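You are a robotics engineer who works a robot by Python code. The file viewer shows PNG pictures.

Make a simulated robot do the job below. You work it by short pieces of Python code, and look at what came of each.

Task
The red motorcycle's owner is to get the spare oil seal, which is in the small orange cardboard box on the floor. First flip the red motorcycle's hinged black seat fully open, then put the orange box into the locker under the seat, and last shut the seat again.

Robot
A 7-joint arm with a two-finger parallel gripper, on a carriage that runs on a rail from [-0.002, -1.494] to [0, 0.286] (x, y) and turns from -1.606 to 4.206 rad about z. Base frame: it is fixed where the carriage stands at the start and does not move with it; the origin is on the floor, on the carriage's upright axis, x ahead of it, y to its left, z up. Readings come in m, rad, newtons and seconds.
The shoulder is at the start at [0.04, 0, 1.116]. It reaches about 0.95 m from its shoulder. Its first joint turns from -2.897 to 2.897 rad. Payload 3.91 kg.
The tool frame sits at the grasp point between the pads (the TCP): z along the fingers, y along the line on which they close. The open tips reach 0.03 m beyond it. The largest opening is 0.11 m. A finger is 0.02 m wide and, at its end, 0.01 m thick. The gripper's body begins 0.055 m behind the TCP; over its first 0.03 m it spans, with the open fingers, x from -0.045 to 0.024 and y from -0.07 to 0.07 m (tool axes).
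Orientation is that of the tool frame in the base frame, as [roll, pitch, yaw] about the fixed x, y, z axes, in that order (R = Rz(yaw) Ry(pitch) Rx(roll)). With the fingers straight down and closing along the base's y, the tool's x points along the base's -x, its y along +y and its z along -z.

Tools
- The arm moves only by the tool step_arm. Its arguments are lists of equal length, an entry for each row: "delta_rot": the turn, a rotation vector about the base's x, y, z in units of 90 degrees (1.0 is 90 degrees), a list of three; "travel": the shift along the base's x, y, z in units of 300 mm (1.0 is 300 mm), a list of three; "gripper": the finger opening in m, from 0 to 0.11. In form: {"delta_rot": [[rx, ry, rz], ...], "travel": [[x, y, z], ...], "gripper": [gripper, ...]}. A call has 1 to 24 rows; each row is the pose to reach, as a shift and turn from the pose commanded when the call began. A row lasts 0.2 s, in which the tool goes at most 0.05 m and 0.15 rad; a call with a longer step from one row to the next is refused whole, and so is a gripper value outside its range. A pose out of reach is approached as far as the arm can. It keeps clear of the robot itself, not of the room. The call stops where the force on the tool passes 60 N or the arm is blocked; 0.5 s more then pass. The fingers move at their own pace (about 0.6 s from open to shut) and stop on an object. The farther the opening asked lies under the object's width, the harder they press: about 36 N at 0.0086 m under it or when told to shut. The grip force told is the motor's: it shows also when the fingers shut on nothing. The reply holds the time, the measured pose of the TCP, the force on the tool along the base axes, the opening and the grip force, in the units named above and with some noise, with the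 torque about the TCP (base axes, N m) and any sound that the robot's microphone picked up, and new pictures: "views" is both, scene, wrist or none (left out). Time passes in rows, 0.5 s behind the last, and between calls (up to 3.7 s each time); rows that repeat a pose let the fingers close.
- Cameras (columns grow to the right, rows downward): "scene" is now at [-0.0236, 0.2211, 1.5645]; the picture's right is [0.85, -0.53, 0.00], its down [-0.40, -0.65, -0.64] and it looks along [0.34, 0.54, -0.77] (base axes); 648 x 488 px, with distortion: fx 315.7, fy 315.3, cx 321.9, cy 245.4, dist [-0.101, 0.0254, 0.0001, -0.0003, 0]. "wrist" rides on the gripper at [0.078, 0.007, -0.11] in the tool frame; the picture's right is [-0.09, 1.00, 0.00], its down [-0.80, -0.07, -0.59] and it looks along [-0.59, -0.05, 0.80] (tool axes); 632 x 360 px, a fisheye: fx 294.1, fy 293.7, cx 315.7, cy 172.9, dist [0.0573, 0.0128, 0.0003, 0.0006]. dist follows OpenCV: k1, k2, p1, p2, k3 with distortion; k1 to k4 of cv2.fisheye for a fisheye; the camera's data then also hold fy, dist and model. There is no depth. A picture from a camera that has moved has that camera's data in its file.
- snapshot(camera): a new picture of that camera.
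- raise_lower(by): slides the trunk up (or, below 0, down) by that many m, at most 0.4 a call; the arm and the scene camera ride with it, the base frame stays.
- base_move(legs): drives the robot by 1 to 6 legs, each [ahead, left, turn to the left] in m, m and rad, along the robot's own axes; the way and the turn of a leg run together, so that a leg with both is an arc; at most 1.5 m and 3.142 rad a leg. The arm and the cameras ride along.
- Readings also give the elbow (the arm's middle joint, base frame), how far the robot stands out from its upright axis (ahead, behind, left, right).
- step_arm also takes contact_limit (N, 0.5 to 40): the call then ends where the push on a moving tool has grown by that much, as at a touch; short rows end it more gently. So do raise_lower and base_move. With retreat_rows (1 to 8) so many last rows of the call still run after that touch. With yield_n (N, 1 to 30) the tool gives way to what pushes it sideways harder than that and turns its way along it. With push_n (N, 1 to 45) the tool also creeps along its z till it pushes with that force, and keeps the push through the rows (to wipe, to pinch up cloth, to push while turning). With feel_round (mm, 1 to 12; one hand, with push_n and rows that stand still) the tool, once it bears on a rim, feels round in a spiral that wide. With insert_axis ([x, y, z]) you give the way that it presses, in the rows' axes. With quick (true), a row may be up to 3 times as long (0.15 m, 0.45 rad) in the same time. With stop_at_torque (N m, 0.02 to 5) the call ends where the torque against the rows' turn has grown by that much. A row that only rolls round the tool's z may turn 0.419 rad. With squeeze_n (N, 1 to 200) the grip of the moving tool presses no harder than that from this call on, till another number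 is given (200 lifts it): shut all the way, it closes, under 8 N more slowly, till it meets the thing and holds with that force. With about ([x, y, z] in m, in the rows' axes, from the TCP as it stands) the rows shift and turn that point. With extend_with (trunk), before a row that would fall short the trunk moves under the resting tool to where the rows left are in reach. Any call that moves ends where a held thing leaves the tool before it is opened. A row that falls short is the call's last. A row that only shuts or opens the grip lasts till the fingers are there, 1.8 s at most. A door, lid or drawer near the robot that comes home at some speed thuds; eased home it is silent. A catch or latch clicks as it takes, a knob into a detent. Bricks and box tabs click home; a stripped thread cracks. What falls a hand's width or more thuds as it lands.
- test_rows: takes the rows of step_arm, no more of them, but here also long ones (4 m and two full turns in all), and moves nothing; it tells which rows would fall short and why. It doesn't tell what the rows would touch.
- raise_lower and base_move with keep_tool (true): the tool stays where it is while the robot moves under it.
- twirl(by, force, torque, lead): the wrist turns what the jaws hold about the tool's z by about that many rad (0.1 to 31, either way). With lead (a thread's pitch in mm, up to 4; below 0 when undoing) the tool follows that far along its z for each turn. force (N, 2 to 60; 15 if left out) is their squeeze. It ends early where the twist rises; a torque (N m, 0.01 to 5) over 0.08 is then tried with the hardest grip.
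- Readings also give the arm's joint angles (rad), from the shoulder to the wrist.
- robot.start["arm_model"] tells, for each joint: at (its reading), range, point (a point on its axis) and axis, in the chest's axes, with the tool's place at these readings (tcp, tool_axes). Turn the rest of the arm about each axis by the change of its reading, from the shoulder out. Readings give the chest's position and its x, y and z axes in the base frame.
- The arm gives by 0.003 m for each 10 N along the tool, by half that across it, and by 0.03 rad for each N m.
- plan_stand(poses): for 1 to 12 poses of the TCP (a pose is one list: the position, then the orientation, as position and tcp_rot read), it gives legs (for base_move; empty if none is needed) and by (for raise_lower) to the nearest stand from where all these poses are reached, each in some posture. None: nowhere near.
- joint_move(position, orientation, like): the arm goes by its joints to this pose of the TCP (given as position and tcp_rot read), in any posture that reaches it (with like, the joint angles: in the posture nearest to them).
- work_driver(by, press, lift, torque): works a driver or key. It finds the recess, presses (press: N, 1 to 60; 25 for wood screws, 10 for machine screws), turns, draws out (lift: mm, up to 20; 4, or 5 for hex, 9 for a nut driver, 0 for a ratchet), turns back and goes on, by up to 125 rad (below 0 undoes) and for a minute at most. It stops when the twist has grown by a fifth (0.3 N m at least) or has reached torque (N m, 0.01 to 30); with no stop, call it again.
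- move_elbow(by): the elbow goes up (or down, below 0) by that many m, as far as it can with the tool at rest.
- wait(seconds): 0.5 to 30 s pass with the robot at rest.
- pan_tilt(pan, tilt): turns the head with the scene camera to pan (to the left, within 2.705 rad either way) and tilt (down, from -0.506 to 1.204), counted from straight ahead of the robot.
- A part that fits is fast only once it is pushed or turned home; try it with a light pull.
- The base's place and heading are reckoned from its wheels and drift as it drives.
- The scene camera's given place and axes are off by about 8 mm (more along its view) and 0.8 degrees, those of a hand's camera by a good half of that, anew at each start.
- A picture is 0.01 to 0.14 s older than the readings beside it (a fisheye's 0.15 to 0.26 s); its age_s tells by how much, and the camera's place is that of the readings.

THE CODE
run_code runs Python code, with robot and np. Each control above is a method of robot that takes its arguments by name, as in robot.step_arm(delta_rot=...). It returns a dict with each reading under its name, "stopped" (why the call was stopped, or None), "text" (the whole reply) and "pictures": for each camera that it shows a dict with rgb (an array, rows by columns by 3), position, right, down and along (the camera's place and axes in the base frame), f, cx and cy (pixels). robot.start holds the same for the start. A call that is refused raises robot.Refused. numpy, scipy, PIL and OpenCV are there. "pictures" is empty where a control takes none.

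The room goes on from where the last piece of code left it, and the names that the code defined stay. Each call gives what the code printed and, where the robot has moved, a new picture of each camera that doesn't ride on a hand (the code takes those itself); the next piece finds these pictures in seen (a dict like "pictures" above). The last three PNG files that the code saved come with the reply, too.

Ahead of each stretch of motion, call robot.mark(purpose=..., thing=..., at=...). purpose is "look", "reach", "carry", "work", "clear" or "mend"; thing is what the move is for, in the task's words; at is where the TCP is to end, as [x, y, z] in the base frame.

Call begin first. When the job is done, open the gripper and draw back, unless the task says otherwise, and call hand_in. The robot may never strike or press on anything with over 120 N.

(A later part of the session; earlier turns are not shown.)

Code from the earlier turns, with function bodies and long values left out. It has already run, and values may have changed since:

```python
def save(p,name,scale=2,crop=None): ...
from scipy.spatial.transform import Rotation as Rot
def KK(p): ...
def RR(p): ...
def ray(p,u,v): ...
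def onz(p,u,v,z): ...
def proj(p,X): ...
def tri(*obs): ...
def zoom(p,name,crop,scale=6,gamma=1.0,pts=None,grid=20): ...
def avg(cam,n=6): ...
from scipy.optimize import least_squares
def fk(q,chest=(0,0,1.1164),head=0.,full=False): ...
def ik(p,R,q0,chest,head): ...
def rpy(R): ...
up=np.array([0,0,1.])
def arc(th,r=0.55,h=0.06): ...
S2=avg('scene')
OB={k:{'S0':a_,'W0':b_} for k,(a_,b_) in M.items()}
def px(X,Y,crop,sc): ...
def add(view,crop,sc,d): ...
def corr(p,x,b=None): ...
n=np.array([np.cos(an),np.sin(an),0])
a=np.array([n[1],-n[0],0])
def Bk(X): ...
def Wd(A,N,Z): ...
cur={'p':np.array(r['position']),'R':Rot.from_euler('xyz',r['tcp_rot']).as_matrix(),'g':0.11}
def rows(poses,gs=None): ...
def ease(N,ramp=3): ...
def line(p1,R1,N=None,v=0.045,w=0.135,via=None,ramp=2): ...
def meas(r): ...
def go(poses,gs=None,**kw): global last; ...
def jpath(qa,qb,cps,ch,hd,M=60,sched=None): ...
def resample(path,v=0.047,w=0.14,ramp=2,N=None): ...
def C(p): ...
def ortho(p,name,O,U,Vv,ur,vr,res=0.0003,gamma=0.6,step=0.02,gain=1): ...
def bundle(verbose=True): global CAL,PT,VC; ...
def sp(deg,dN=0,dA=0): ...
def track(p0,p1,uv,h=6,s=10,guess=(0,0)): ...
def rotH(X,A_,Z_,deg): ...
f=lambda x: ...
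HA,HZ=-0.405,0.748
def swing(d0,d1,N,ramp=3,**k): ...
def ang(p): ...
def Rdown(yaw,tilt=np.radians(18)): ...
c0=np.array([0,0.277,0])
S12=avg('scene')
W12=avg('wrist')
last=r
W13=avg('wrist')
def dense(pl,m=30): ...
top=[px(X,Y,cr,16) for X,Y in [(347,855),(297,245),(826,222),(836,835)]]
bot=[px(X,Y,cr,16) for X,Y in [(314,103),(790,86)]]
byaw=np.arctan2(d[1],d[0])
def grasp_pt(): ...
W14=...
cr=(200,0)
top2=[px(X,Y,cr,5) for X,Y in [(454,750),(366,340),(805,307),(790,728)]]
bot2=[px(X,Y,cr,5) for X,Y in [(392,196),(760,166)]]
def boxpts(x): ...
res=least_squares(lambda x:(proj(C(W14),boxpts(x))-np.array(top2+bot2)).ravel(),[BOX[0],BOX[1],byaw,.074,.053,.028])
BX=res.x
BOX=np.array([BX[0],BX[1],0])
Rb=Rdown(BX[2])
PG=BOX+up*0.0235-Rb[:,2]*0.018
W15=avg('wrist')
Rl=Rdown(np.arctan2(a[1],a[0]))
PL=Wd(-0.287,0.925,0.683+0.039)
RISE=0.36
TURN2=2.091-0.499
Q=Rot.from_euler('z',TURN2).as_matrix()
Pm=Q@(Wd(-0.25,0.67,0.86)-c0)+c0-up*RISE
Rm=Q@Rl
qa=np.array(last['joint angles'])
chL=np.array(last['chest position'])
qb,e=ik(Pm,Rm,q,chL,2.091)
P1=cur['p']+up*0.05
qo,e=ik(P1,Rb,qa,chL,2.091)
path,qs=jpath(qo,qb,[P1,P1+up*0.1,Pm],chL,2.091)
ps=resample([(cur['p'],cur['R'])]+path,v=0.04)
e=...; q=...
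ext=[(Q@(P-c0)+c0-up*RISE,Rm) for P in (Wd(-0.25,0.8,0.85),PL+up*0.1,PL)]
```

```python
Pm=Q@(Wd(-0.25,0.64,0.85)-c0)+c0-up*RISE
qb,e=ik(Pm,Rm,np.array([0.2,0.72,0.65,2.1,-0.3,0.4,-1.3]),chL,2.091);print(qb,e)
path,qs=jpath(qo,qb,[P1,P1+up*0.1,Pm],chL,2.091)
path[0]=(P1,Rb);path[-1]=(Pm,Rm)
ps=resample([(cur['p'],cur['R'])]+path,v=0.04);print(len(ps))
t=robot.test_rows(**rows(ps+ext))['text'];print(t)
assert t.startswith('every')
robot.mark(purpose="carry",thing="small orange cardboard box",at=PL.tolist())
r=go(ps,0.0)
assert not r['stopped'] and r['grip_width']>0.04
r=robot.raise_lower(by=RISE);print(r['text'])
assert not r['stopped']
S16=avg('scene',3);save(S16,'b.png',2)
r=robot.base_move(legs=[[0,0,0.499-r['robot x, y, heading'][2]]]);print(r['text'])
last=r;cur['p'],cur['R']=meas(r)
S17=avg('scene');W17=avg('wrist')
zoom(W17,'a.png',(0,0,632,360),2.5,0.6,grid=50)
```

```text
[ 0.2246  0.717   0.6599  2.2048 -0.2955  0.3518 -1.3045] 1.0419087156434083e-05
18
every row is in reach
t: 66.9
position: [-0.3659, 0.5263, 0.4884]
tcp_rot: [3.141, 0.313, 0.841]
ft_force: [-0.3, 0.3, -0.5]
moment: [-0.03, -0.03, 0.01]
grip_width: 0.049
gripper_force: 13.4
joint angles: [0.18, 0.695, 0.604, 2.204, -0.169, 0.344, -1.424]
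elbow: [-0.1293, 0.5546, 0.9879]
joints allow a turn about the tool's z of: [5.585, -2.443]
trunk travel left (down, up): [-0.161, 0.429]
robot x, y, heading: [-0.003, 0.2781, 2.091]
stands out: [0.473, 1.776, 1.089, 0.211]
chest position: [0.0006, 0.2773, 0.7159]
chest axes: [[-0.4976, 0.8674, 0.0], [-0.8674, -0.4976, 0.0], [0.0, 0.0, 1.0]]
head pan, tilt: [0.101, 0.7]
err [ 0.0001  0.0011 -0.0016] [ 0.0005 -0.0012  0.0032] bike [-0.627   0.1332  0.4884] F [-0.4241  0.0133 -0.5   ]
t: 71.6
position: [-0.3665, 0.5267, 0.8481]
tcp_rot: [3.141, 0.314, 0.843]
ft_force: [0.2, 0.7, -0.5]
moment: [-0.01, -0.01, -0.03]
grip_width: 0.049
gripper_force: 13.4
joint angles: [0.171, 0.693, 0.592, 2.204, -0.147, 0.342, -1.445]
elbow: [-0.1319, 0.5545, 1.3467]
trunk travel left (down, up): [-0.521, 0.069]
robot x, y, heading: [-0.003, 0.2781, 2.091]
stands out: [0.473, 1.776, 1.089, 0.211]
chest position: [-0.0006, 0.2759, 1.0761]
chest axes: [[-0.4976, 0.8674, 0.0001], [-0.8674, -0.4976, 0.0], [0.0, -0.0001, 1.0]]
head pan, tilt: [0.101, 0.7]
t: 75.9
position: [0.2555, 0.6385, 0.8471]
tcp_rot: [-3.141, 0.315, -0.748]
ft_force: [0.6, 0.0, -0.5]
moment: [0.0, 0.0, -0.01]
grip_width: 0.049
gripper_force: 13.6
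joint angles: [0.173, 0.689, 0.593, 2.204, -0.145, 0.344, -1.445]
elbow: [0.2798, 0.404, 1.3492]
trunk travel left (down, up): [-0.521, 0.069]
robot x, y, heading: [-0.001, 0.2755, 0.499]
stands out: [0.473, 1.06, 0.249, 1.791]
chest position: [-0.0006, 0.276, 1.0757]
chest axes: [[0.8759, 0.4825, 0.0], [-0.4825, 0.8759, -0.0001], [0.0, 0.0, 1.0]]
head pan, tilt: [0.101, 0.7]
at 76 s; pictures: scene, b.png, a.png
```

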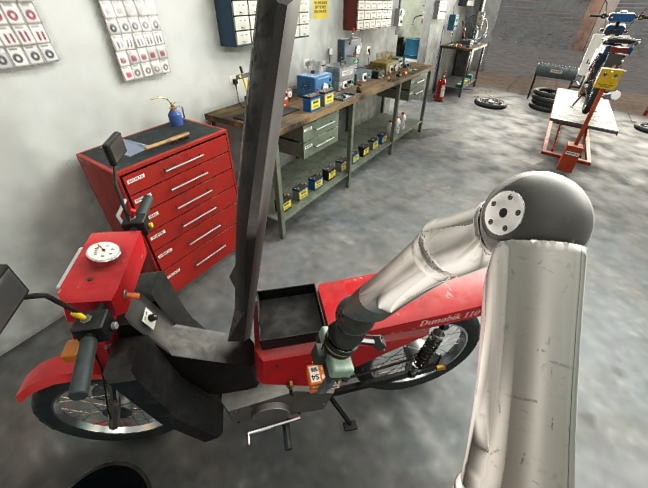

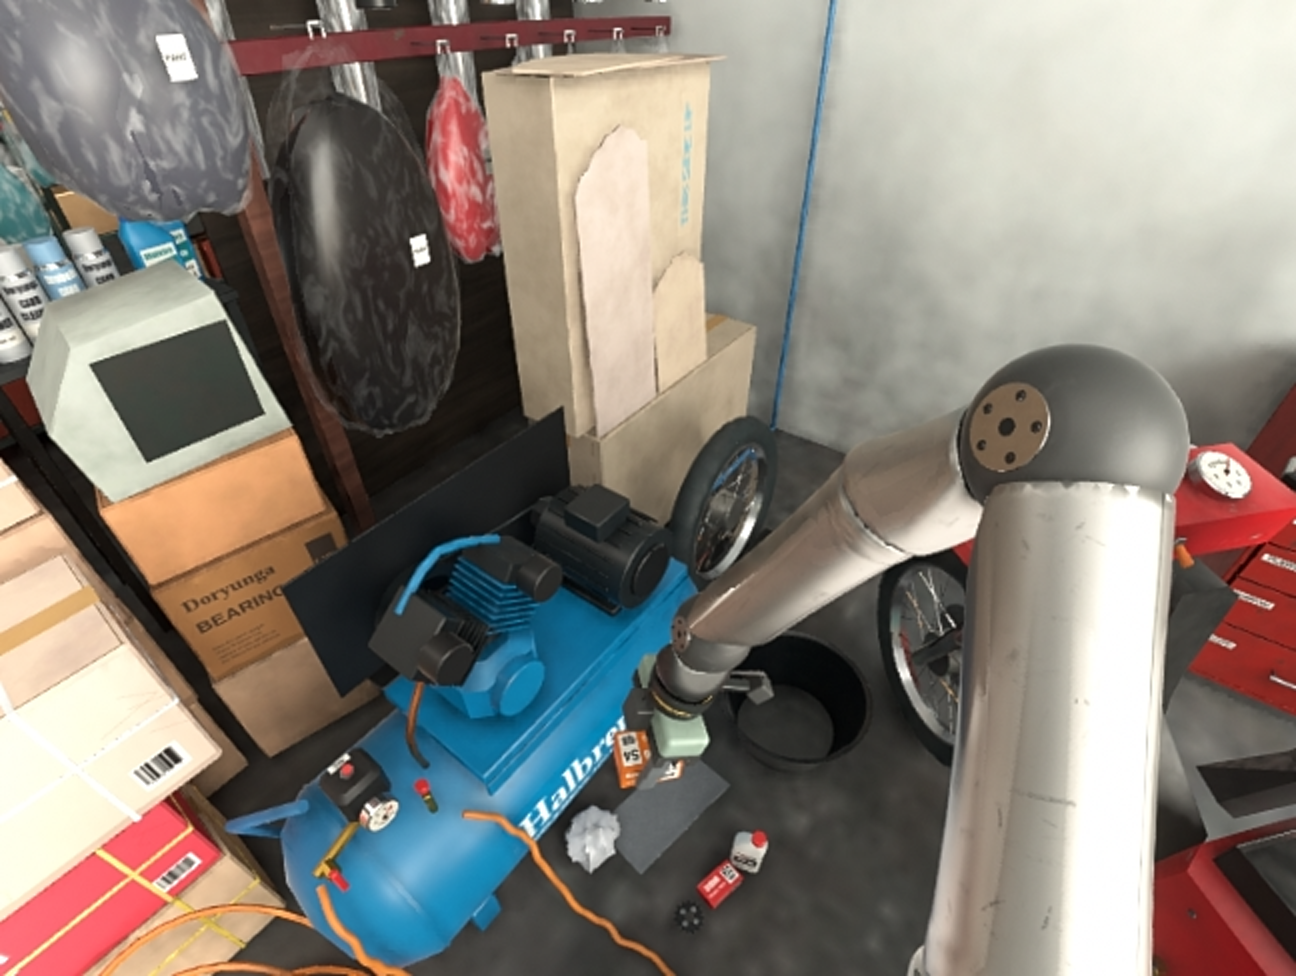

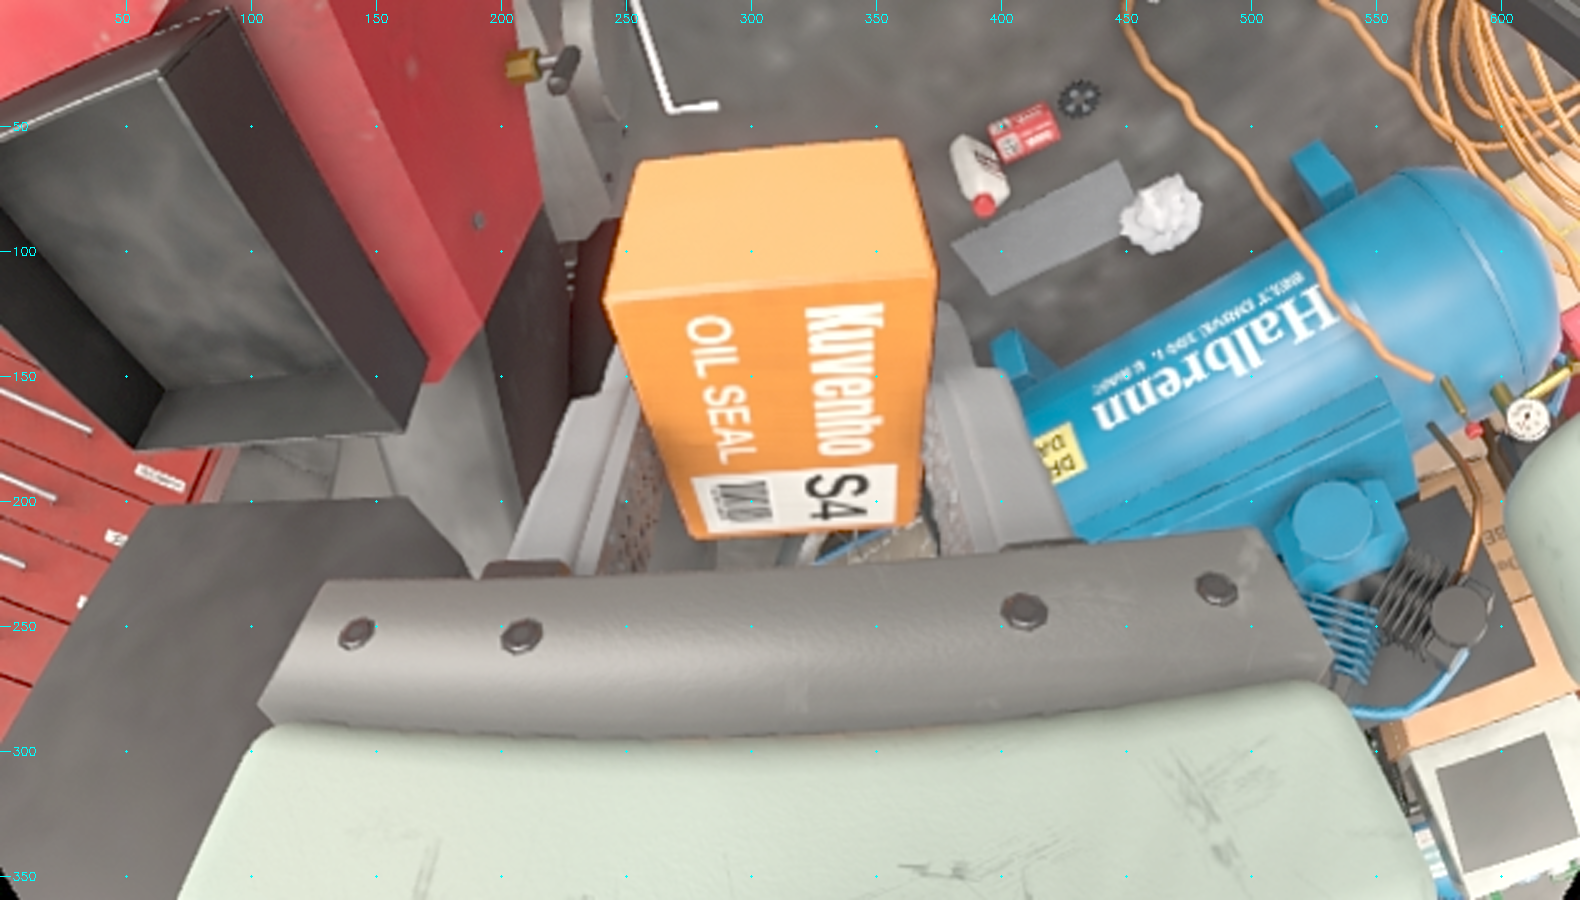

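```python
cr=(0,0)
lk={'fl top':((405,431),(504.5,170.5),px(398,818,(225,275),11)),'fl bot':((429,358),(491.5,138),px(414,905,(225,275),11)),'rear top':((160,72),(336.8,213),px(1041,1081,(0,0),3.2)),'rear bot':((228,7),(335,179),px(1040,1107,(0,0),3.2))}
for k,(u,v,w) in lk.items():
    X,e=tri((C(W17),*px(*u,cr,2.5)),(C(W12),*v),(C(S12),*w));print(k,Bk(X),e)
for k,u,w in [('far front top',(135,448),px(366,272,(225,275),11)),('far front floor',(165,388),px(388,362,(225,275),11))]:
    X,e=tri((C(W17),*px(*u,cr,2.5)),(C(S12),*w));print(k,Bk(X),e)
for k in ['brass','redfc','spot','shift']:
    print(k,track(S2,S17,OB[k]['S2'],5,4,proj(C(S17),PT[k])[0]-OB[k]['S2'])[0]-proj(C(S17),PT[k])[0])
print(Bk(C(W17)['position']))
```

```text
fl top [-0.3934  0.8356  0.7279] [0.001, 0.002, 0.002]
fl bot [-0.3953  0.838   0.6795] [0.0006, 0.0015, 0.0016]
rear top [-0.1981  0.8319  0.731 ] [0.0004, 0.0016, 0.0013]
rear bot [-0.1975  0.835   0.6811] [0.0009, 0.0026, 0.0017]
far front top [-0.3908  1.0337  0.7271] [0.0004, 0.0004]
far front floor [-0.3896  1.0334  0.6829] [0.0003, 0.0003]
brass [ 0.2235 -0.576 ]
redfc [ 0.8015 -0.1976]
spot [ 1.6279 -1.3559]
Traceback (most recent call last):
  File "code37", line 9, in <module>
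    print(k,track(S2,S17,OB[k]['S2'],5,4,proj(C(S17),PT[k])[0]-OB[k]['S2'])[0]-proj(C(S17),PT[k])[0])
                                                     ~~^^^
KeyError: 'shift'
at 76 s; pictures: none, as the robot has not moved
```

```python
Pa=Wd(-0.287,0.925,0.742)
ps=line(Pa,Rl,v=0.035,via=[Wd(-0.265,0.88,0.85),Wd(-0.28,0.925,0.86)],ramp=3)
for p,R in ps: print(Bk(p))
t=robot.test_rows(**rows(ps+[(Pa-up*0.03,Rl)]))['text'];print(t)
assert t.startswith('every')
robot.mark(purpose="carry",thing="small orange cardboard box",at=PL.tolist())
r=go(ps,0.0)
assert not r['stopped']
r=go([(Pa-up*d,Rl) for d in np.arange(1,10)*0.003],0.0,contact_limit=4)
W18=avg('wrist');S18=avg('scene')
zoom(W18,'a.png',(0,0,632,360),2.5,0.6,grid=50)
zoom(S18,'b.png',(210,200,400,380),7,0.55)
```

```text
[-0.2514  0.6501  0.8472]
[-0.2526  0.6696  0.8475]
[-0.2546  0.6989  0.8479]
[-0.257   0.733   0.8484]
[-0.2598  0.7671  0.8486]
[-0.2629  0.8011  0.8482]
[-0.2666  0.8351  0.8463]
[-0.271   0.8686  0.841 ]
[-0.2764  0.8991  0.8271]
[-0.2817  0.918   0.7997]
[-0.2849  0.9238  0.7712]
[-0.2864  0.9249  0.7518]
[-0.287  0.925  0.742]
every row is in reach
t: 78.8
position: [0.422, 0.87, 0.7421]
tcp_rot: [-3.141, 0.314, -0.752]
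ft_force: [-0.5, 0.0, -0.3]
moment: [0.04, -0.01, 0.01]
grip_width: 0.049
gripper_force: 13.3
joint angles: [-0.173, 1.381, 0.494, 0.908, -0.218, 0.901, -1.47]
elbow: [0.32, 0.5466, 1.1165]
joints allow a turn about the tool's z of: [4.887, -1.745]
trunk travel left (down, up): [-0.521, 0.069]
robot x, y, heading: [-0.001, 0.2755, 0.499]
stands out: [0.733, 1.06, 0.343, 1.791]
chest position: [-0.0006, 0.2761, 1.0757]
chest axes: [[0.8759, 0.4824, -0.0001], [-0.4824, 0.8759, -0.0001], [0.0, 0.0001, 1.0]]
head pan, tilt: [0.101, 0.7]
err [-0.002  -0.0008  0.0001] [ 0.0003 -0.0005  0.0018] bike [-0.2879  0.9231  0.7421] F [-0.3645 -0.3423 -0.3   ]
t: 81.2
position: [0.4235, 0.8711, 0.7231]
tcp_rot: [-3.141, 0.314, -0.752]
ft_force: [0.4, 0.2, 0.5]
moment: [-0.01, -0.01, 0.01]
grip_width: 0.049
gripper_force: 13.5
joint angles: [-0.183, 1.429, 0.49, 0.86, -0.222, 0.897, -1.482]
elbow: [0.3163, 0.5491, 1.0982]
joints allow a turn about the tool's z of: [4.887, -1.745]
trunk travel left (down, up): [-0.521, 0.069]
robot x, y, heading: [-0.001, 0.2755, 0.499]
stands out: [0.734, 1.06, 0.344, 1.791]
chest position: [-0.0006, 0.276, 1.0757]
chest axes: [[0.876, 0.4824, 0.0], [-0.4824, 0.876, 0.0], [0.0, 0.0, 1.0]]
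head pan, tilt: [0.101, 0.7]
stopped in row 9: the force on the tool changed by as much as was asked; the commanded pose now lies on the row's line, as far along as the tool got
err [-0.0005  0.0003  0.0081] [ 0.0003 -0.0005  0.0018] bike [-0.2876  0.9249  0.7231] F [0.1547 0.4196 0.5   ]
at 81 s; pictures: scene, a.png, b.png
```

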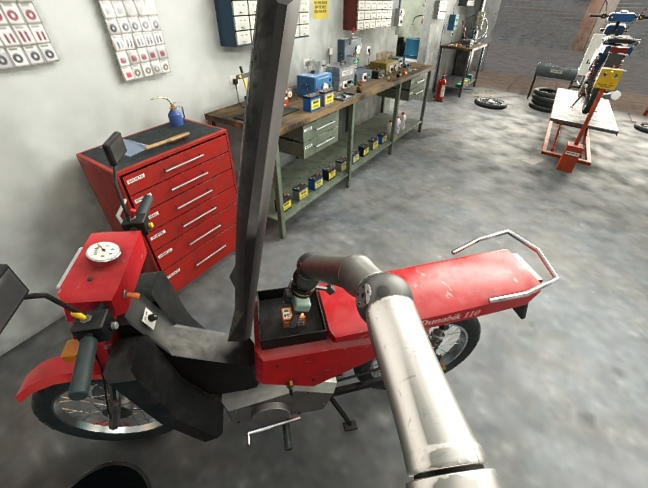

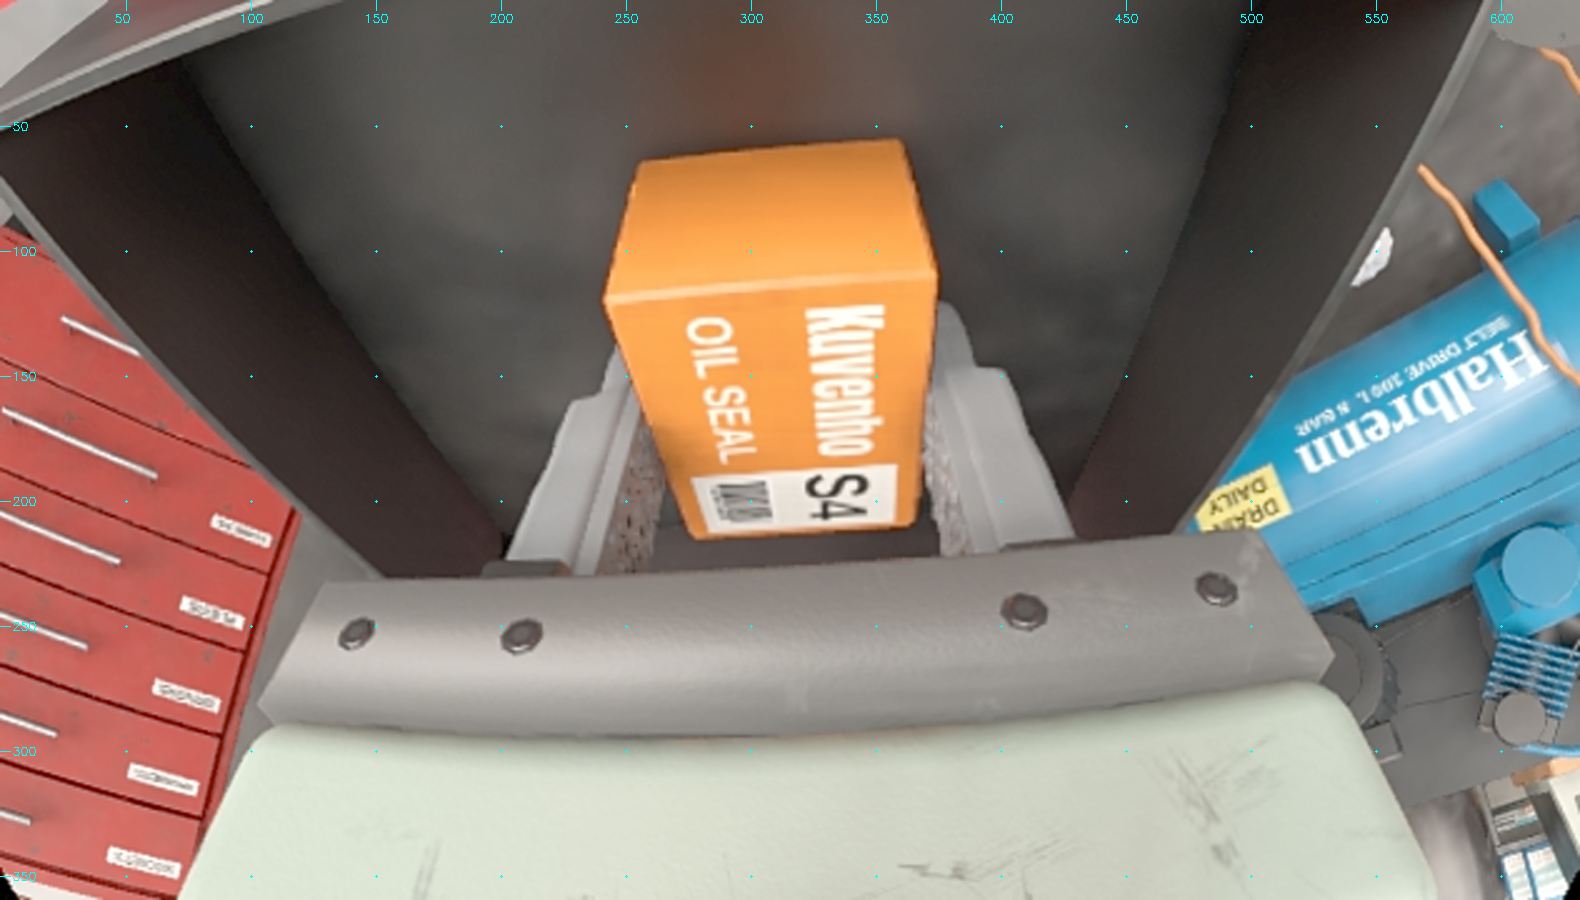

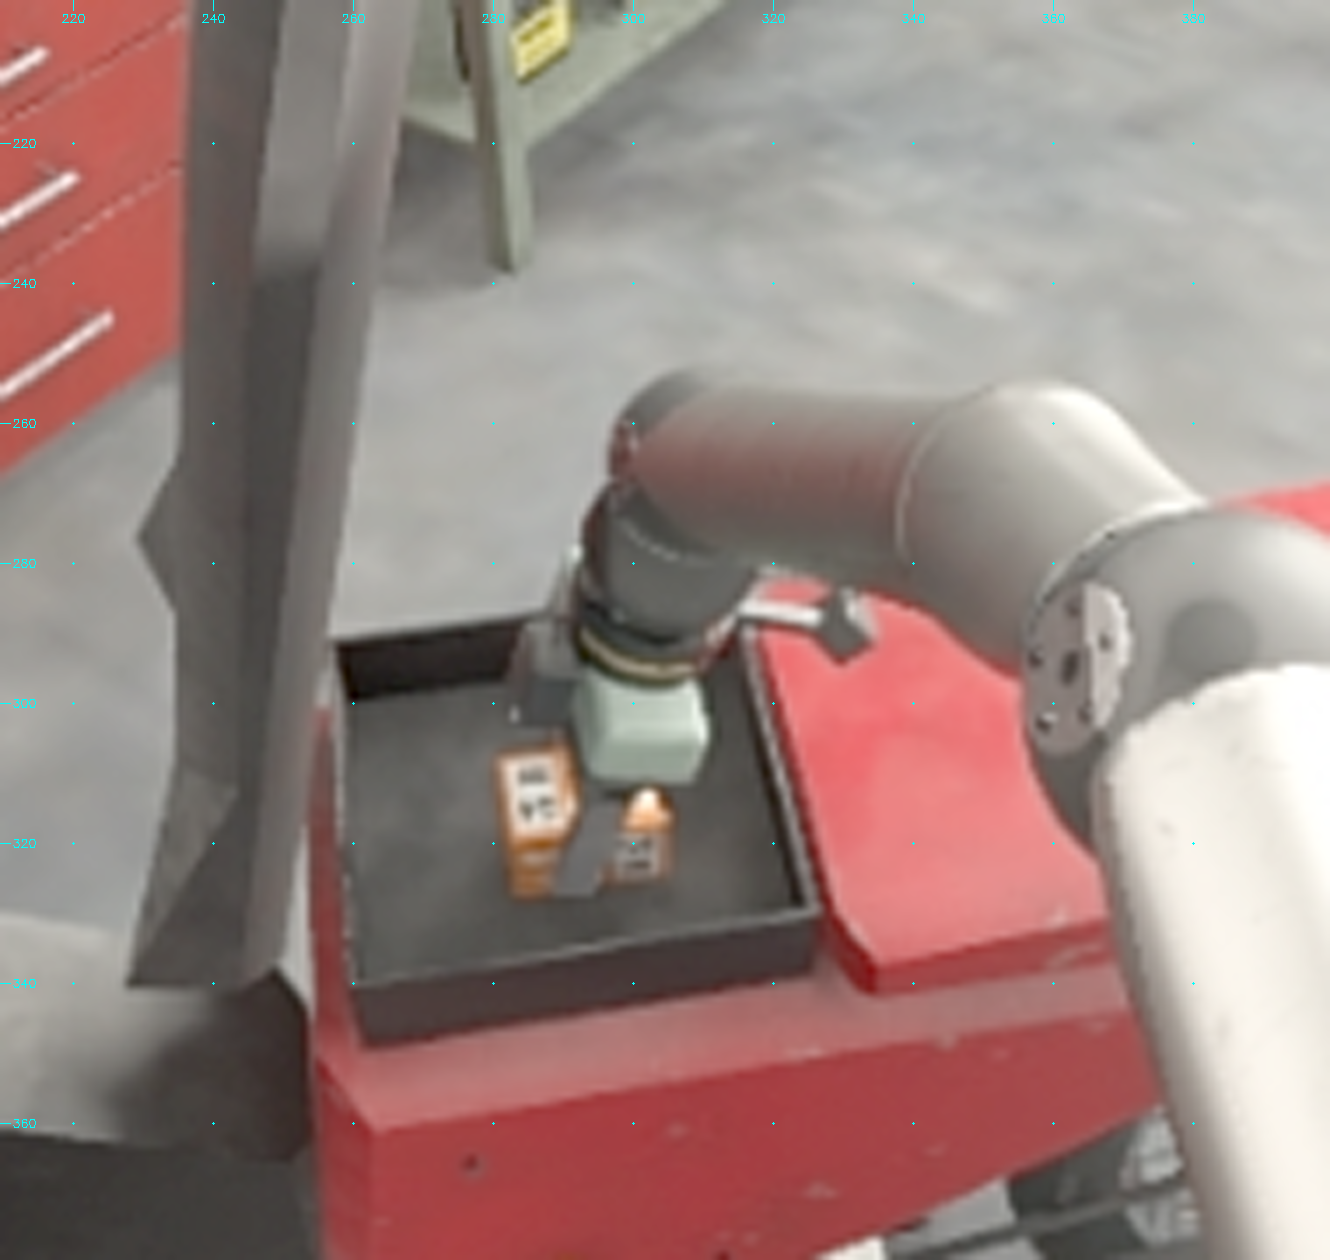

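```python
cur['R']=Rl;cur['p']=Wd(-0.287,0.925,0.7228)
qa=np.array(last['joint angles']);ch=np.array(last['chest position']);hd=0.503
Pout,Rout=sp(76.9,dN=-0.09)
qb,e=ik(Pout,Rout,np.array([-0.2,-0.1,0.5,2.18,0.71,-0.6,-0.35]),ch,hd);print(qb,e)
P1=cur['p']+up*0.07+a*0.008
qo,e=ik(P1,Rl,qa,ch,hd)
path,qs=jpath(qo,qb,[P1,P1+up*0.1+a*0.02-n*0.02,Wd(-0.22,0.72,0.95),Wd(-0.3,0.68,1.27),Pout],ch,hd)
path[0]=(P1,Rl);path[-1]=(Pout,Rout)
ps=resample([(cur['p'],cur['R'])]+path,v=0.045);print(len(ps))
HP=np.array([[x,y,z] for x in(-.01,.01) for y in(-.06,.06) for z in(.03,-.05)]+[[x,y,z] for x in(-.045,.03) for y in(-.08,.08) for z in(-.055,-.12)]+[[.095,0,-.11]]+[[x,y,-.205] for x in(-.05,.05) for y in(-.05,.05)])
def seatclear(p,R):
    X=np.array([Bk(rotH(x,HA,HZ,-77)) for x in p+HP@R.T]);lo=np.array([-.41,.80,.755]);hi=np.array([.40,1.07,.83])
    return np.linalg.norm(np.maximum(0,np.maximum(lo-X,X-hi)),axis=1).min()
q=qa
for p,R in ps:
    q,e=ik(p,R,q,ch,hd);print(q,round(e,4),Bk(p),round(seatclear(p,R),3))
print(robot.test_rows(**rows(ps+[sp(t) for t in (77,55,30,0)]))['text'])
```

```text
[-0.1827 -0.1587  0.5081  2.1169  0.8115 -0.5225 -0.4537] 4.075126421944104e-05
20
[-0.1765  1.3945  0.4943  0.88   -0.2178  0.9155 -1.4755] 0.0 [-0.285   0.925   0.7403] 0.086
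[-0.1591  1.3239  0.5009  0.93   -0.2118  0.9382 -1.4638] 0.0 [-0.281   0.925   0.7752] 0.082
[-0.1129  1.2301  0.5153  1.0471 -0.1769  0.8901 -1.4087] 0.0 [-0.2754  0.9197  0.8097] 0.076
[-0.0502  1.1211  0.5285  1.2223 -0.1193  0.7815 -1.3228] 0.0 [-0.2689  0.9039  0.838 ] 0.069
[ 0.0066  0.9994  0.538   1.4052 -0.0578  0.6698 -1.2346] 0.0 [-0.2629  0.8813  0.8679] 0.061
[ 0.0525  0.8625  0.5451  1.5871  0.0062  0.5566 -1.1455] 0.0 [-0.2583  0.8544  0.901 ] 0.052
[ 0.0826  0.7189  0.5504  1.7501  0.0672  0.4505 -1.0617] 0.0 [-0.2561  0.8278  0.9358] 0.05
[ 0.0979  0.5708  0.5548  1.8915  0.1248  0.3515 -0.9837] 0.0 [-0.256   0.8031  0.9721] 0.059
[ 0.1012  0.4204  0.559   2.0118  0.1806  0.2582 -0.9102] 0.0 [-0.2578  0.7811  1.0101] 0.057
[ 0.0951  0.2721  0.5629  2.1105  0.2356  0.1697 -0.8406] 0.0 [-0.2613  0.7621  1.0493] 0.058
[ 0.084   0.1371  0.5676  2.1847  0.2893  0.0879 -0.7774] 0.0 [-0.2661  0.7468  1.0883] 0.059
[ 0.0734  0.0204  0.5755  2.2359  0.3436  0.0121 -0.721 ] 0.0 [-0.2717  0.735   1.1262] 0.062
[ 0.0566 -0.076   0.5782  2.2667  0.3938 -0.0597 -0.664 ] 0.0 [-0.278   0.7265  1.1634] 0.063
[ 0.0443 -0.1508  0.5856  2.2789  0.447  -0.1292 -0.6113] 0.0 [-0.2848  0.7211  1.1996] 0.063
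[ 0.0353 -0.2029  0.5963  2.2742  0.5025 -0.1971 -0.5609] 0.0 [-0.2918  0.7187  1.2347] 0.06
[ 0.0298 -0.2324  0.6109  2.2542  0.5611 -0.2644 -0.5127] 0.0 [-0.2988  0.7194  1.2678] 0.056
[ 0.0276 -0.2398  0.6301  2.2214  0.6238 -0.3319 -0.4679] 0.0 [-0.3054  0.7234  1.2981] 0.05
[ 0.0275 -0.2261  0.6541  2.1782  0.6915 -0.4012 -0.4283] 0.0 [-0.3112  0.7307  1.3243] 0.044
[ 0.0271 -0.2005  0.676   2.1382  0.7486 -0.4597 -0.4011] 0.0 [-0.315   0.739   1.3415] 0.036
[ 0.0266 -0.183   0.6879  2.1168  0.7781 -0.4903 -0.3892] 0.0 [-0.3166  0.744   1.3486] 0.032
every row is in reach
at 81 s; pictures: scene
```

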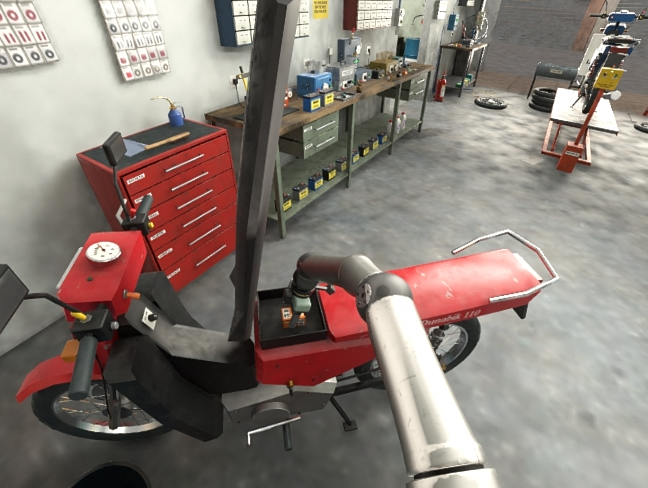

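```python
robot.mark(purpose="clear",thing="small orange cardboard box",at=cur['p'].tolist())
r=go([(cur['p'],cur['R'])],0.088,squeeze_n=200)
assert r['grip_width']>0.075
robot.mark(purpose="reach",thing="red motorcycle's hinged black seat",at=sp(76.9)[0].tolist())
r=go(ps,0.088)
W19=avg('wrist');S19=avg('scene')
zoom(W19,'a.png',(0,0,632,360),2.5,0.6,grid=50)
zoom(S19,'b.png',(210,200,400,380),7,0.55)
P,R=sp(76.9)
ortho(C(W19),'c.png',P,-R[:,0],R[:,1],(-0.06,0.12),(-0.07,0.07),0.0002,0.6,step=0.01);
```

```text
t: 81.8
position: [0.4235, 0.8711, 0.7231]
tcp_rot: [-3.14, 0.314, -0.755]
ft_force: [0.5, -0.3, -0.1]
mean force: [0.18, 0.0, 0.04]
moment: [0.02, -0.02, 0.0]
grip_width: 0.0878
gripper_force: 0.1
joint angles: [-0.183, 1.429, 0.49, 0.86, -0.222, 0.897, -1.482]
elbow: [0.3163, 0.5491, 1.0982]
joints allow a turn about the tool's z of: [4.887, -1.745]
trunk travel left (down, up): [-0.521, 0.069]
robot x, y, heading: [-0.001, 0.2755, 0.499]
stands out: [0.734, 1.06, 0.349, 1.791]
chest position: [-0.0006, 0.276, 1.0757]
chest axes: [[0.8759, 0.4824, 0.0], [-0.4824, 0.8759, 0.0], [0.0, 0.0, 1.0]]
head pan, tilt: [0.101, 0.7]
err [-0.0005  0.0003  0.0003] [ 0.001  -0.0012 -0.0015] bike [-0.2876  0.9249  0.7231] F [ 0.5698  0.1236 -0.1   ]
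t: 86.3
position: [0.2766, 0.7578, 1.3474]
tcp_rot: [1.59, 1.367, 2.406]
ft_force: [-0.4, -0.7, -0.6]
moment: [-0.03, 0.0, 0.0]
grip_width: 0.0878
gripper_force: 0.0
joint angles: [0.187, -0.22, 0.815, 2.122, 0.733, -0.454, -0.311]
elbow: [-0.0254, 0.3033, 1.4509]
joints allow a turn about the tool's z of: [3.491, -0.873]
trunk travel left (down, up): [-0.521, 0.069]
robot x, y, heading: [-0.001, 0.2755, 0.499]
stands out: [0.521, 1.06, 0.349, 1.791]
chest position: [-0.0007, 0.2759, 1.0758]
chest axes: [[0.8759, 0.4824, 0.0001], [-0.4824, 0.8759, 0.0001], [-0.0001, -0.0001, 1.0]]
head pan, tilt: [0.101, 0.7]
err [-0.0019 -0.0013 -0.0012] [-0.0027  0.0027 -0.0004] bike [-0.3171  0.7418  1.3474] F [ 0.1876 -0.7841 -0.6   ]
at 86 s; pictures: scene, a.png, b.png, c.png
```

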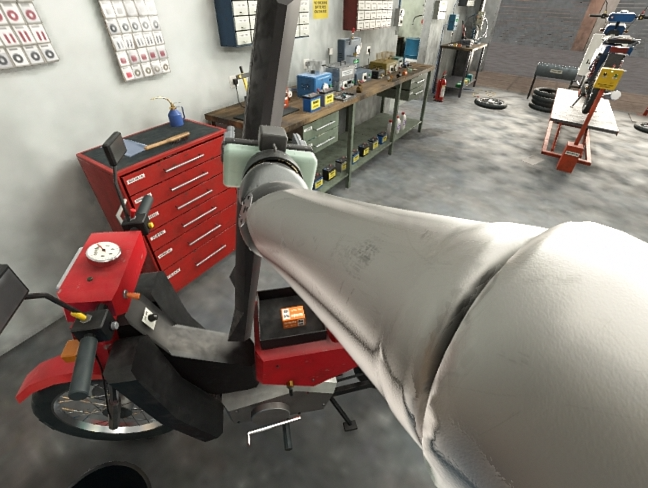

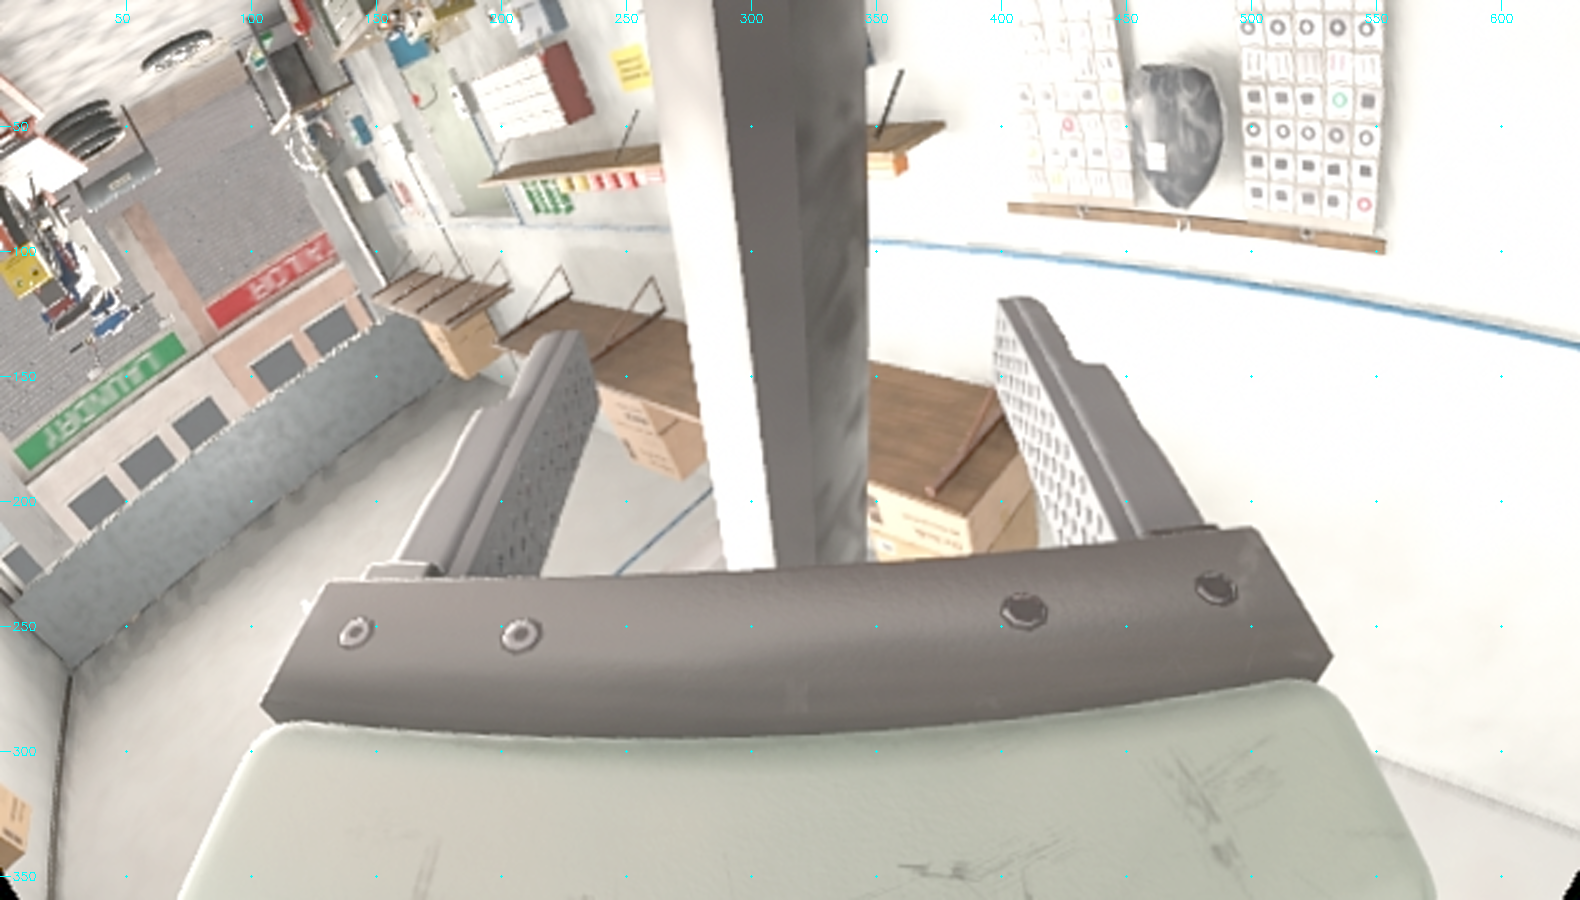

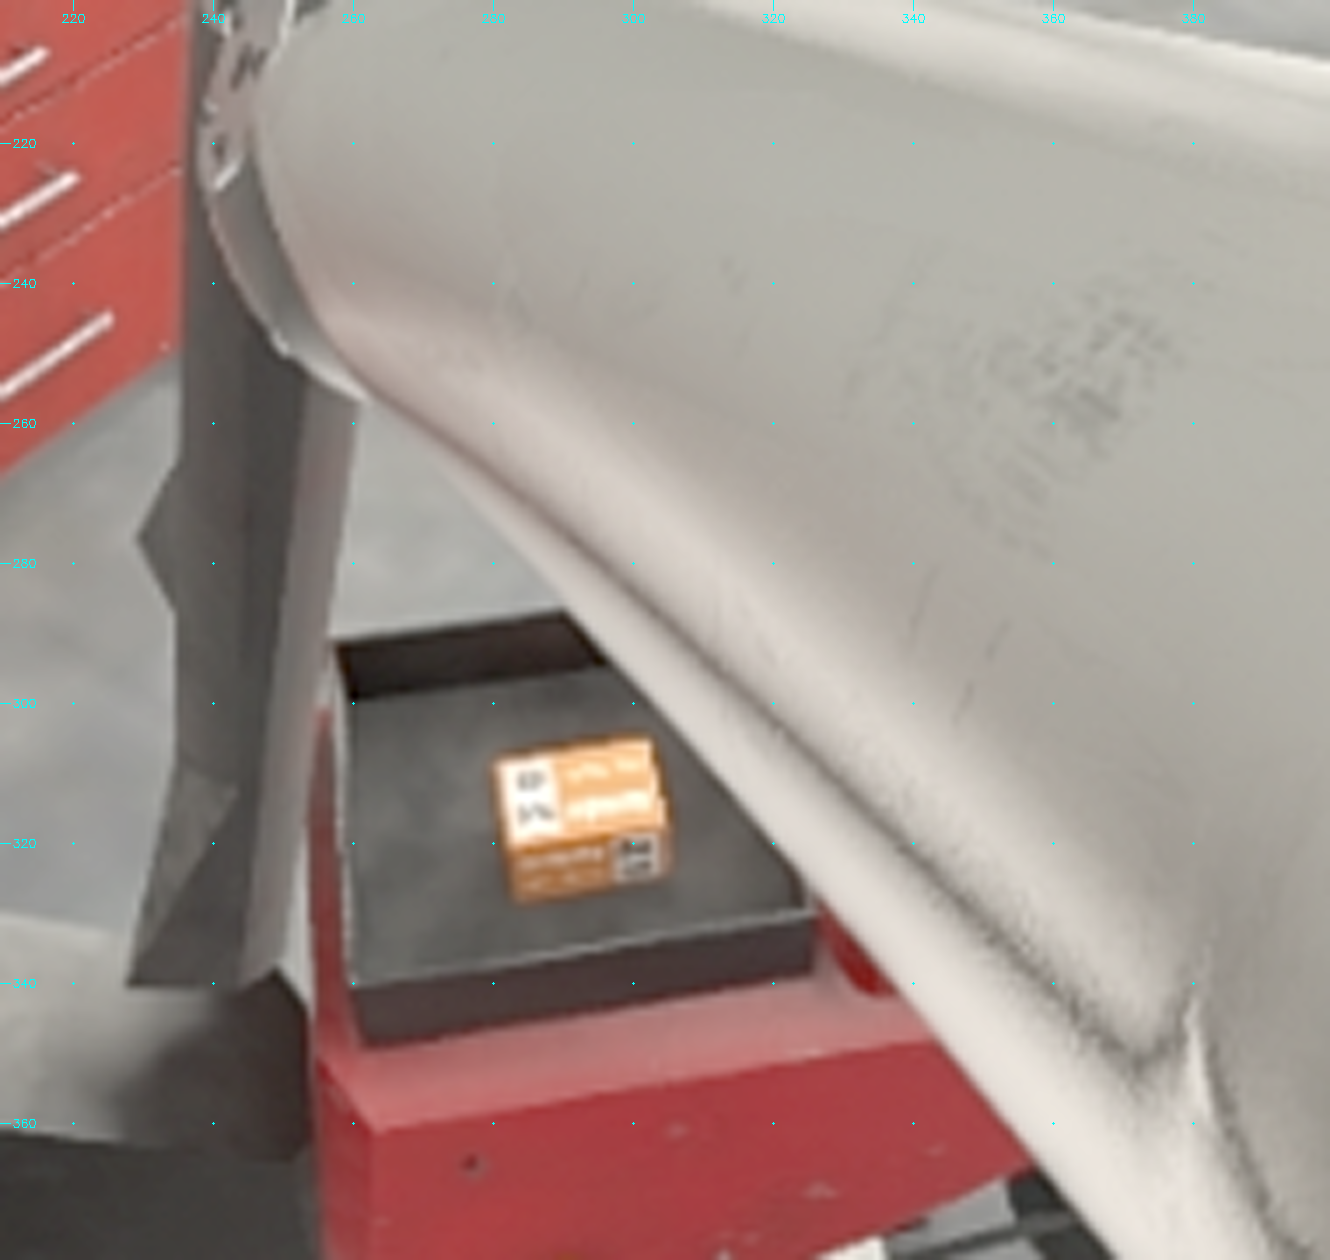

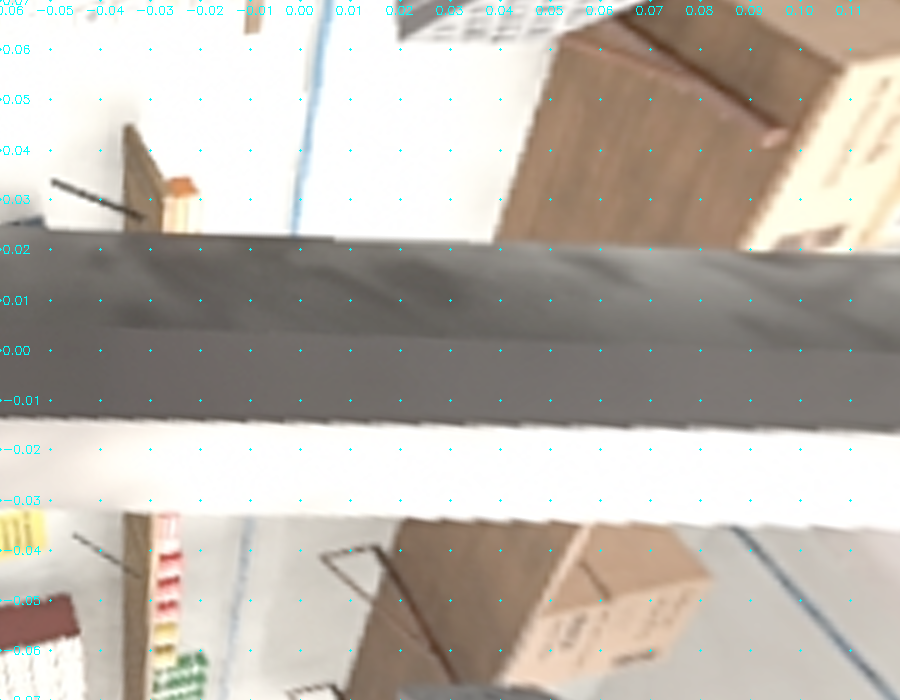

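```python
def sq(deg,dN=0.0): return sp(deg,dN=dN+0.003*deg/76)[0],sp(deg*75.9/76.45)[1]
ins=line(*sq(76.45),v=0.028)
dn=[sq(76.45+(2.0-76.45)*t) for t in ease(24,4)]
t=robot.test_rows(**rows(ins+dn[1::2]+[sq(-0.5)]))['text'];print(t)
assert t.startswith('every')
robot.mark(purpose="reach",thing="red motorcycle's hinged black seat",at=sq(76.45)[0].tolist())
r=go(ins,[0.088]*(len(ins)-1)+[0.063])
assert not r['stopped'] and np.linalg.norm(r['ft_force'])<15
robot.mark(purpose="work",thing="red motorcycle's hinged black seat",at=sq(0)[0].tolist())
r=go(dn,0.063)
W20=avg('wrist');S20=avg('scene')
zoom(W20,'a.png',(0,0,632,360),2.5,0.5,grid=50)
zoom(S20,'b.png',(230,200,575,390),4.5,0.55)
```

```text
every row is in reach
t: 87.7
position: [0.3436, 0.8241, 1.3478]
tcp_rot: [1.575, 1.354, 2.391]
ft_force: [-0.7, -0.4, 0.6]
moment: [-0.01, 0.02, -0.03]
grip_width: 0.0629
gripper_force: 0.0
joint angles: [0.176, 0.122, 0.89, 1.89, 0.78, -0.578, -0.576]
elbow: [0.0941, 0.3431, 1.4503]
joints allow a turn about the tool's z of: [5.236, -2.443]
trunk travel left (down, up): [-0.521, 0.069]
robot x, y, heading: [-0.001, 0.2755, 0.499]
stands out: [0.607, 1.06, 0.363, 1.791]
chest position: [-0.0007, 0.276, 1.0758]
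chest axes: [[0.8759, 0.4824, 0.0001], [-0.4824, 0.8759, -0.0001], [-0.0001, 0.0, 1.0]]
head pan, tilt: [0.101, 0.7]
err [-0.002   0.0005 -0.0001] [-0.0036 -0.0025 -0.0007] bike [-0.3137  0.836   1.3478] F [-0.2365 -0.7708  0.6   ]
t: 92.8
position: [0.7153, 0.4713, 0.8167]
tcp_rot: [1.572, 0.059, 2.39]
ft_force: [3.5, -1.0, -3.4]
moment: [-0.06, -0.08, 0.03]
grip_width: 0.0636
gripper_force: 2.1
joint angles: [0.935, 1.478, 0.693, 1.471, -1.234, -0.853, 1.459]
elbow: [0.3911, 0.1578, 1.0811]
joints allow a turn about the tool's z of: [1.571, -5.934]
trunk travel left (down, up): [-0.521, 0.069]
robot x, y, heading: [-0.001, 0.2754, 0.499]
stands out: [0.753, 1.06, 0.249, 1.791]
chest position: [0.0004, 0.2772, 1.0757]
chest axes: [[0.876, 0.4823, -0.0003], [-0.4823, 0.876, 0.0002], [0.0004, 0.0, 1.0]]
head pan, tilt: [0.101, 0.7]
err [ 0.0001 -0.0013 -0.0024] [-0.0004  0.0013  0.0023] bike [0.1988 0.8332 0.8167] F [ 3.2359  1.6669 -3.4   ]
at 93 s; pictures: scene, a.png, b.png
```

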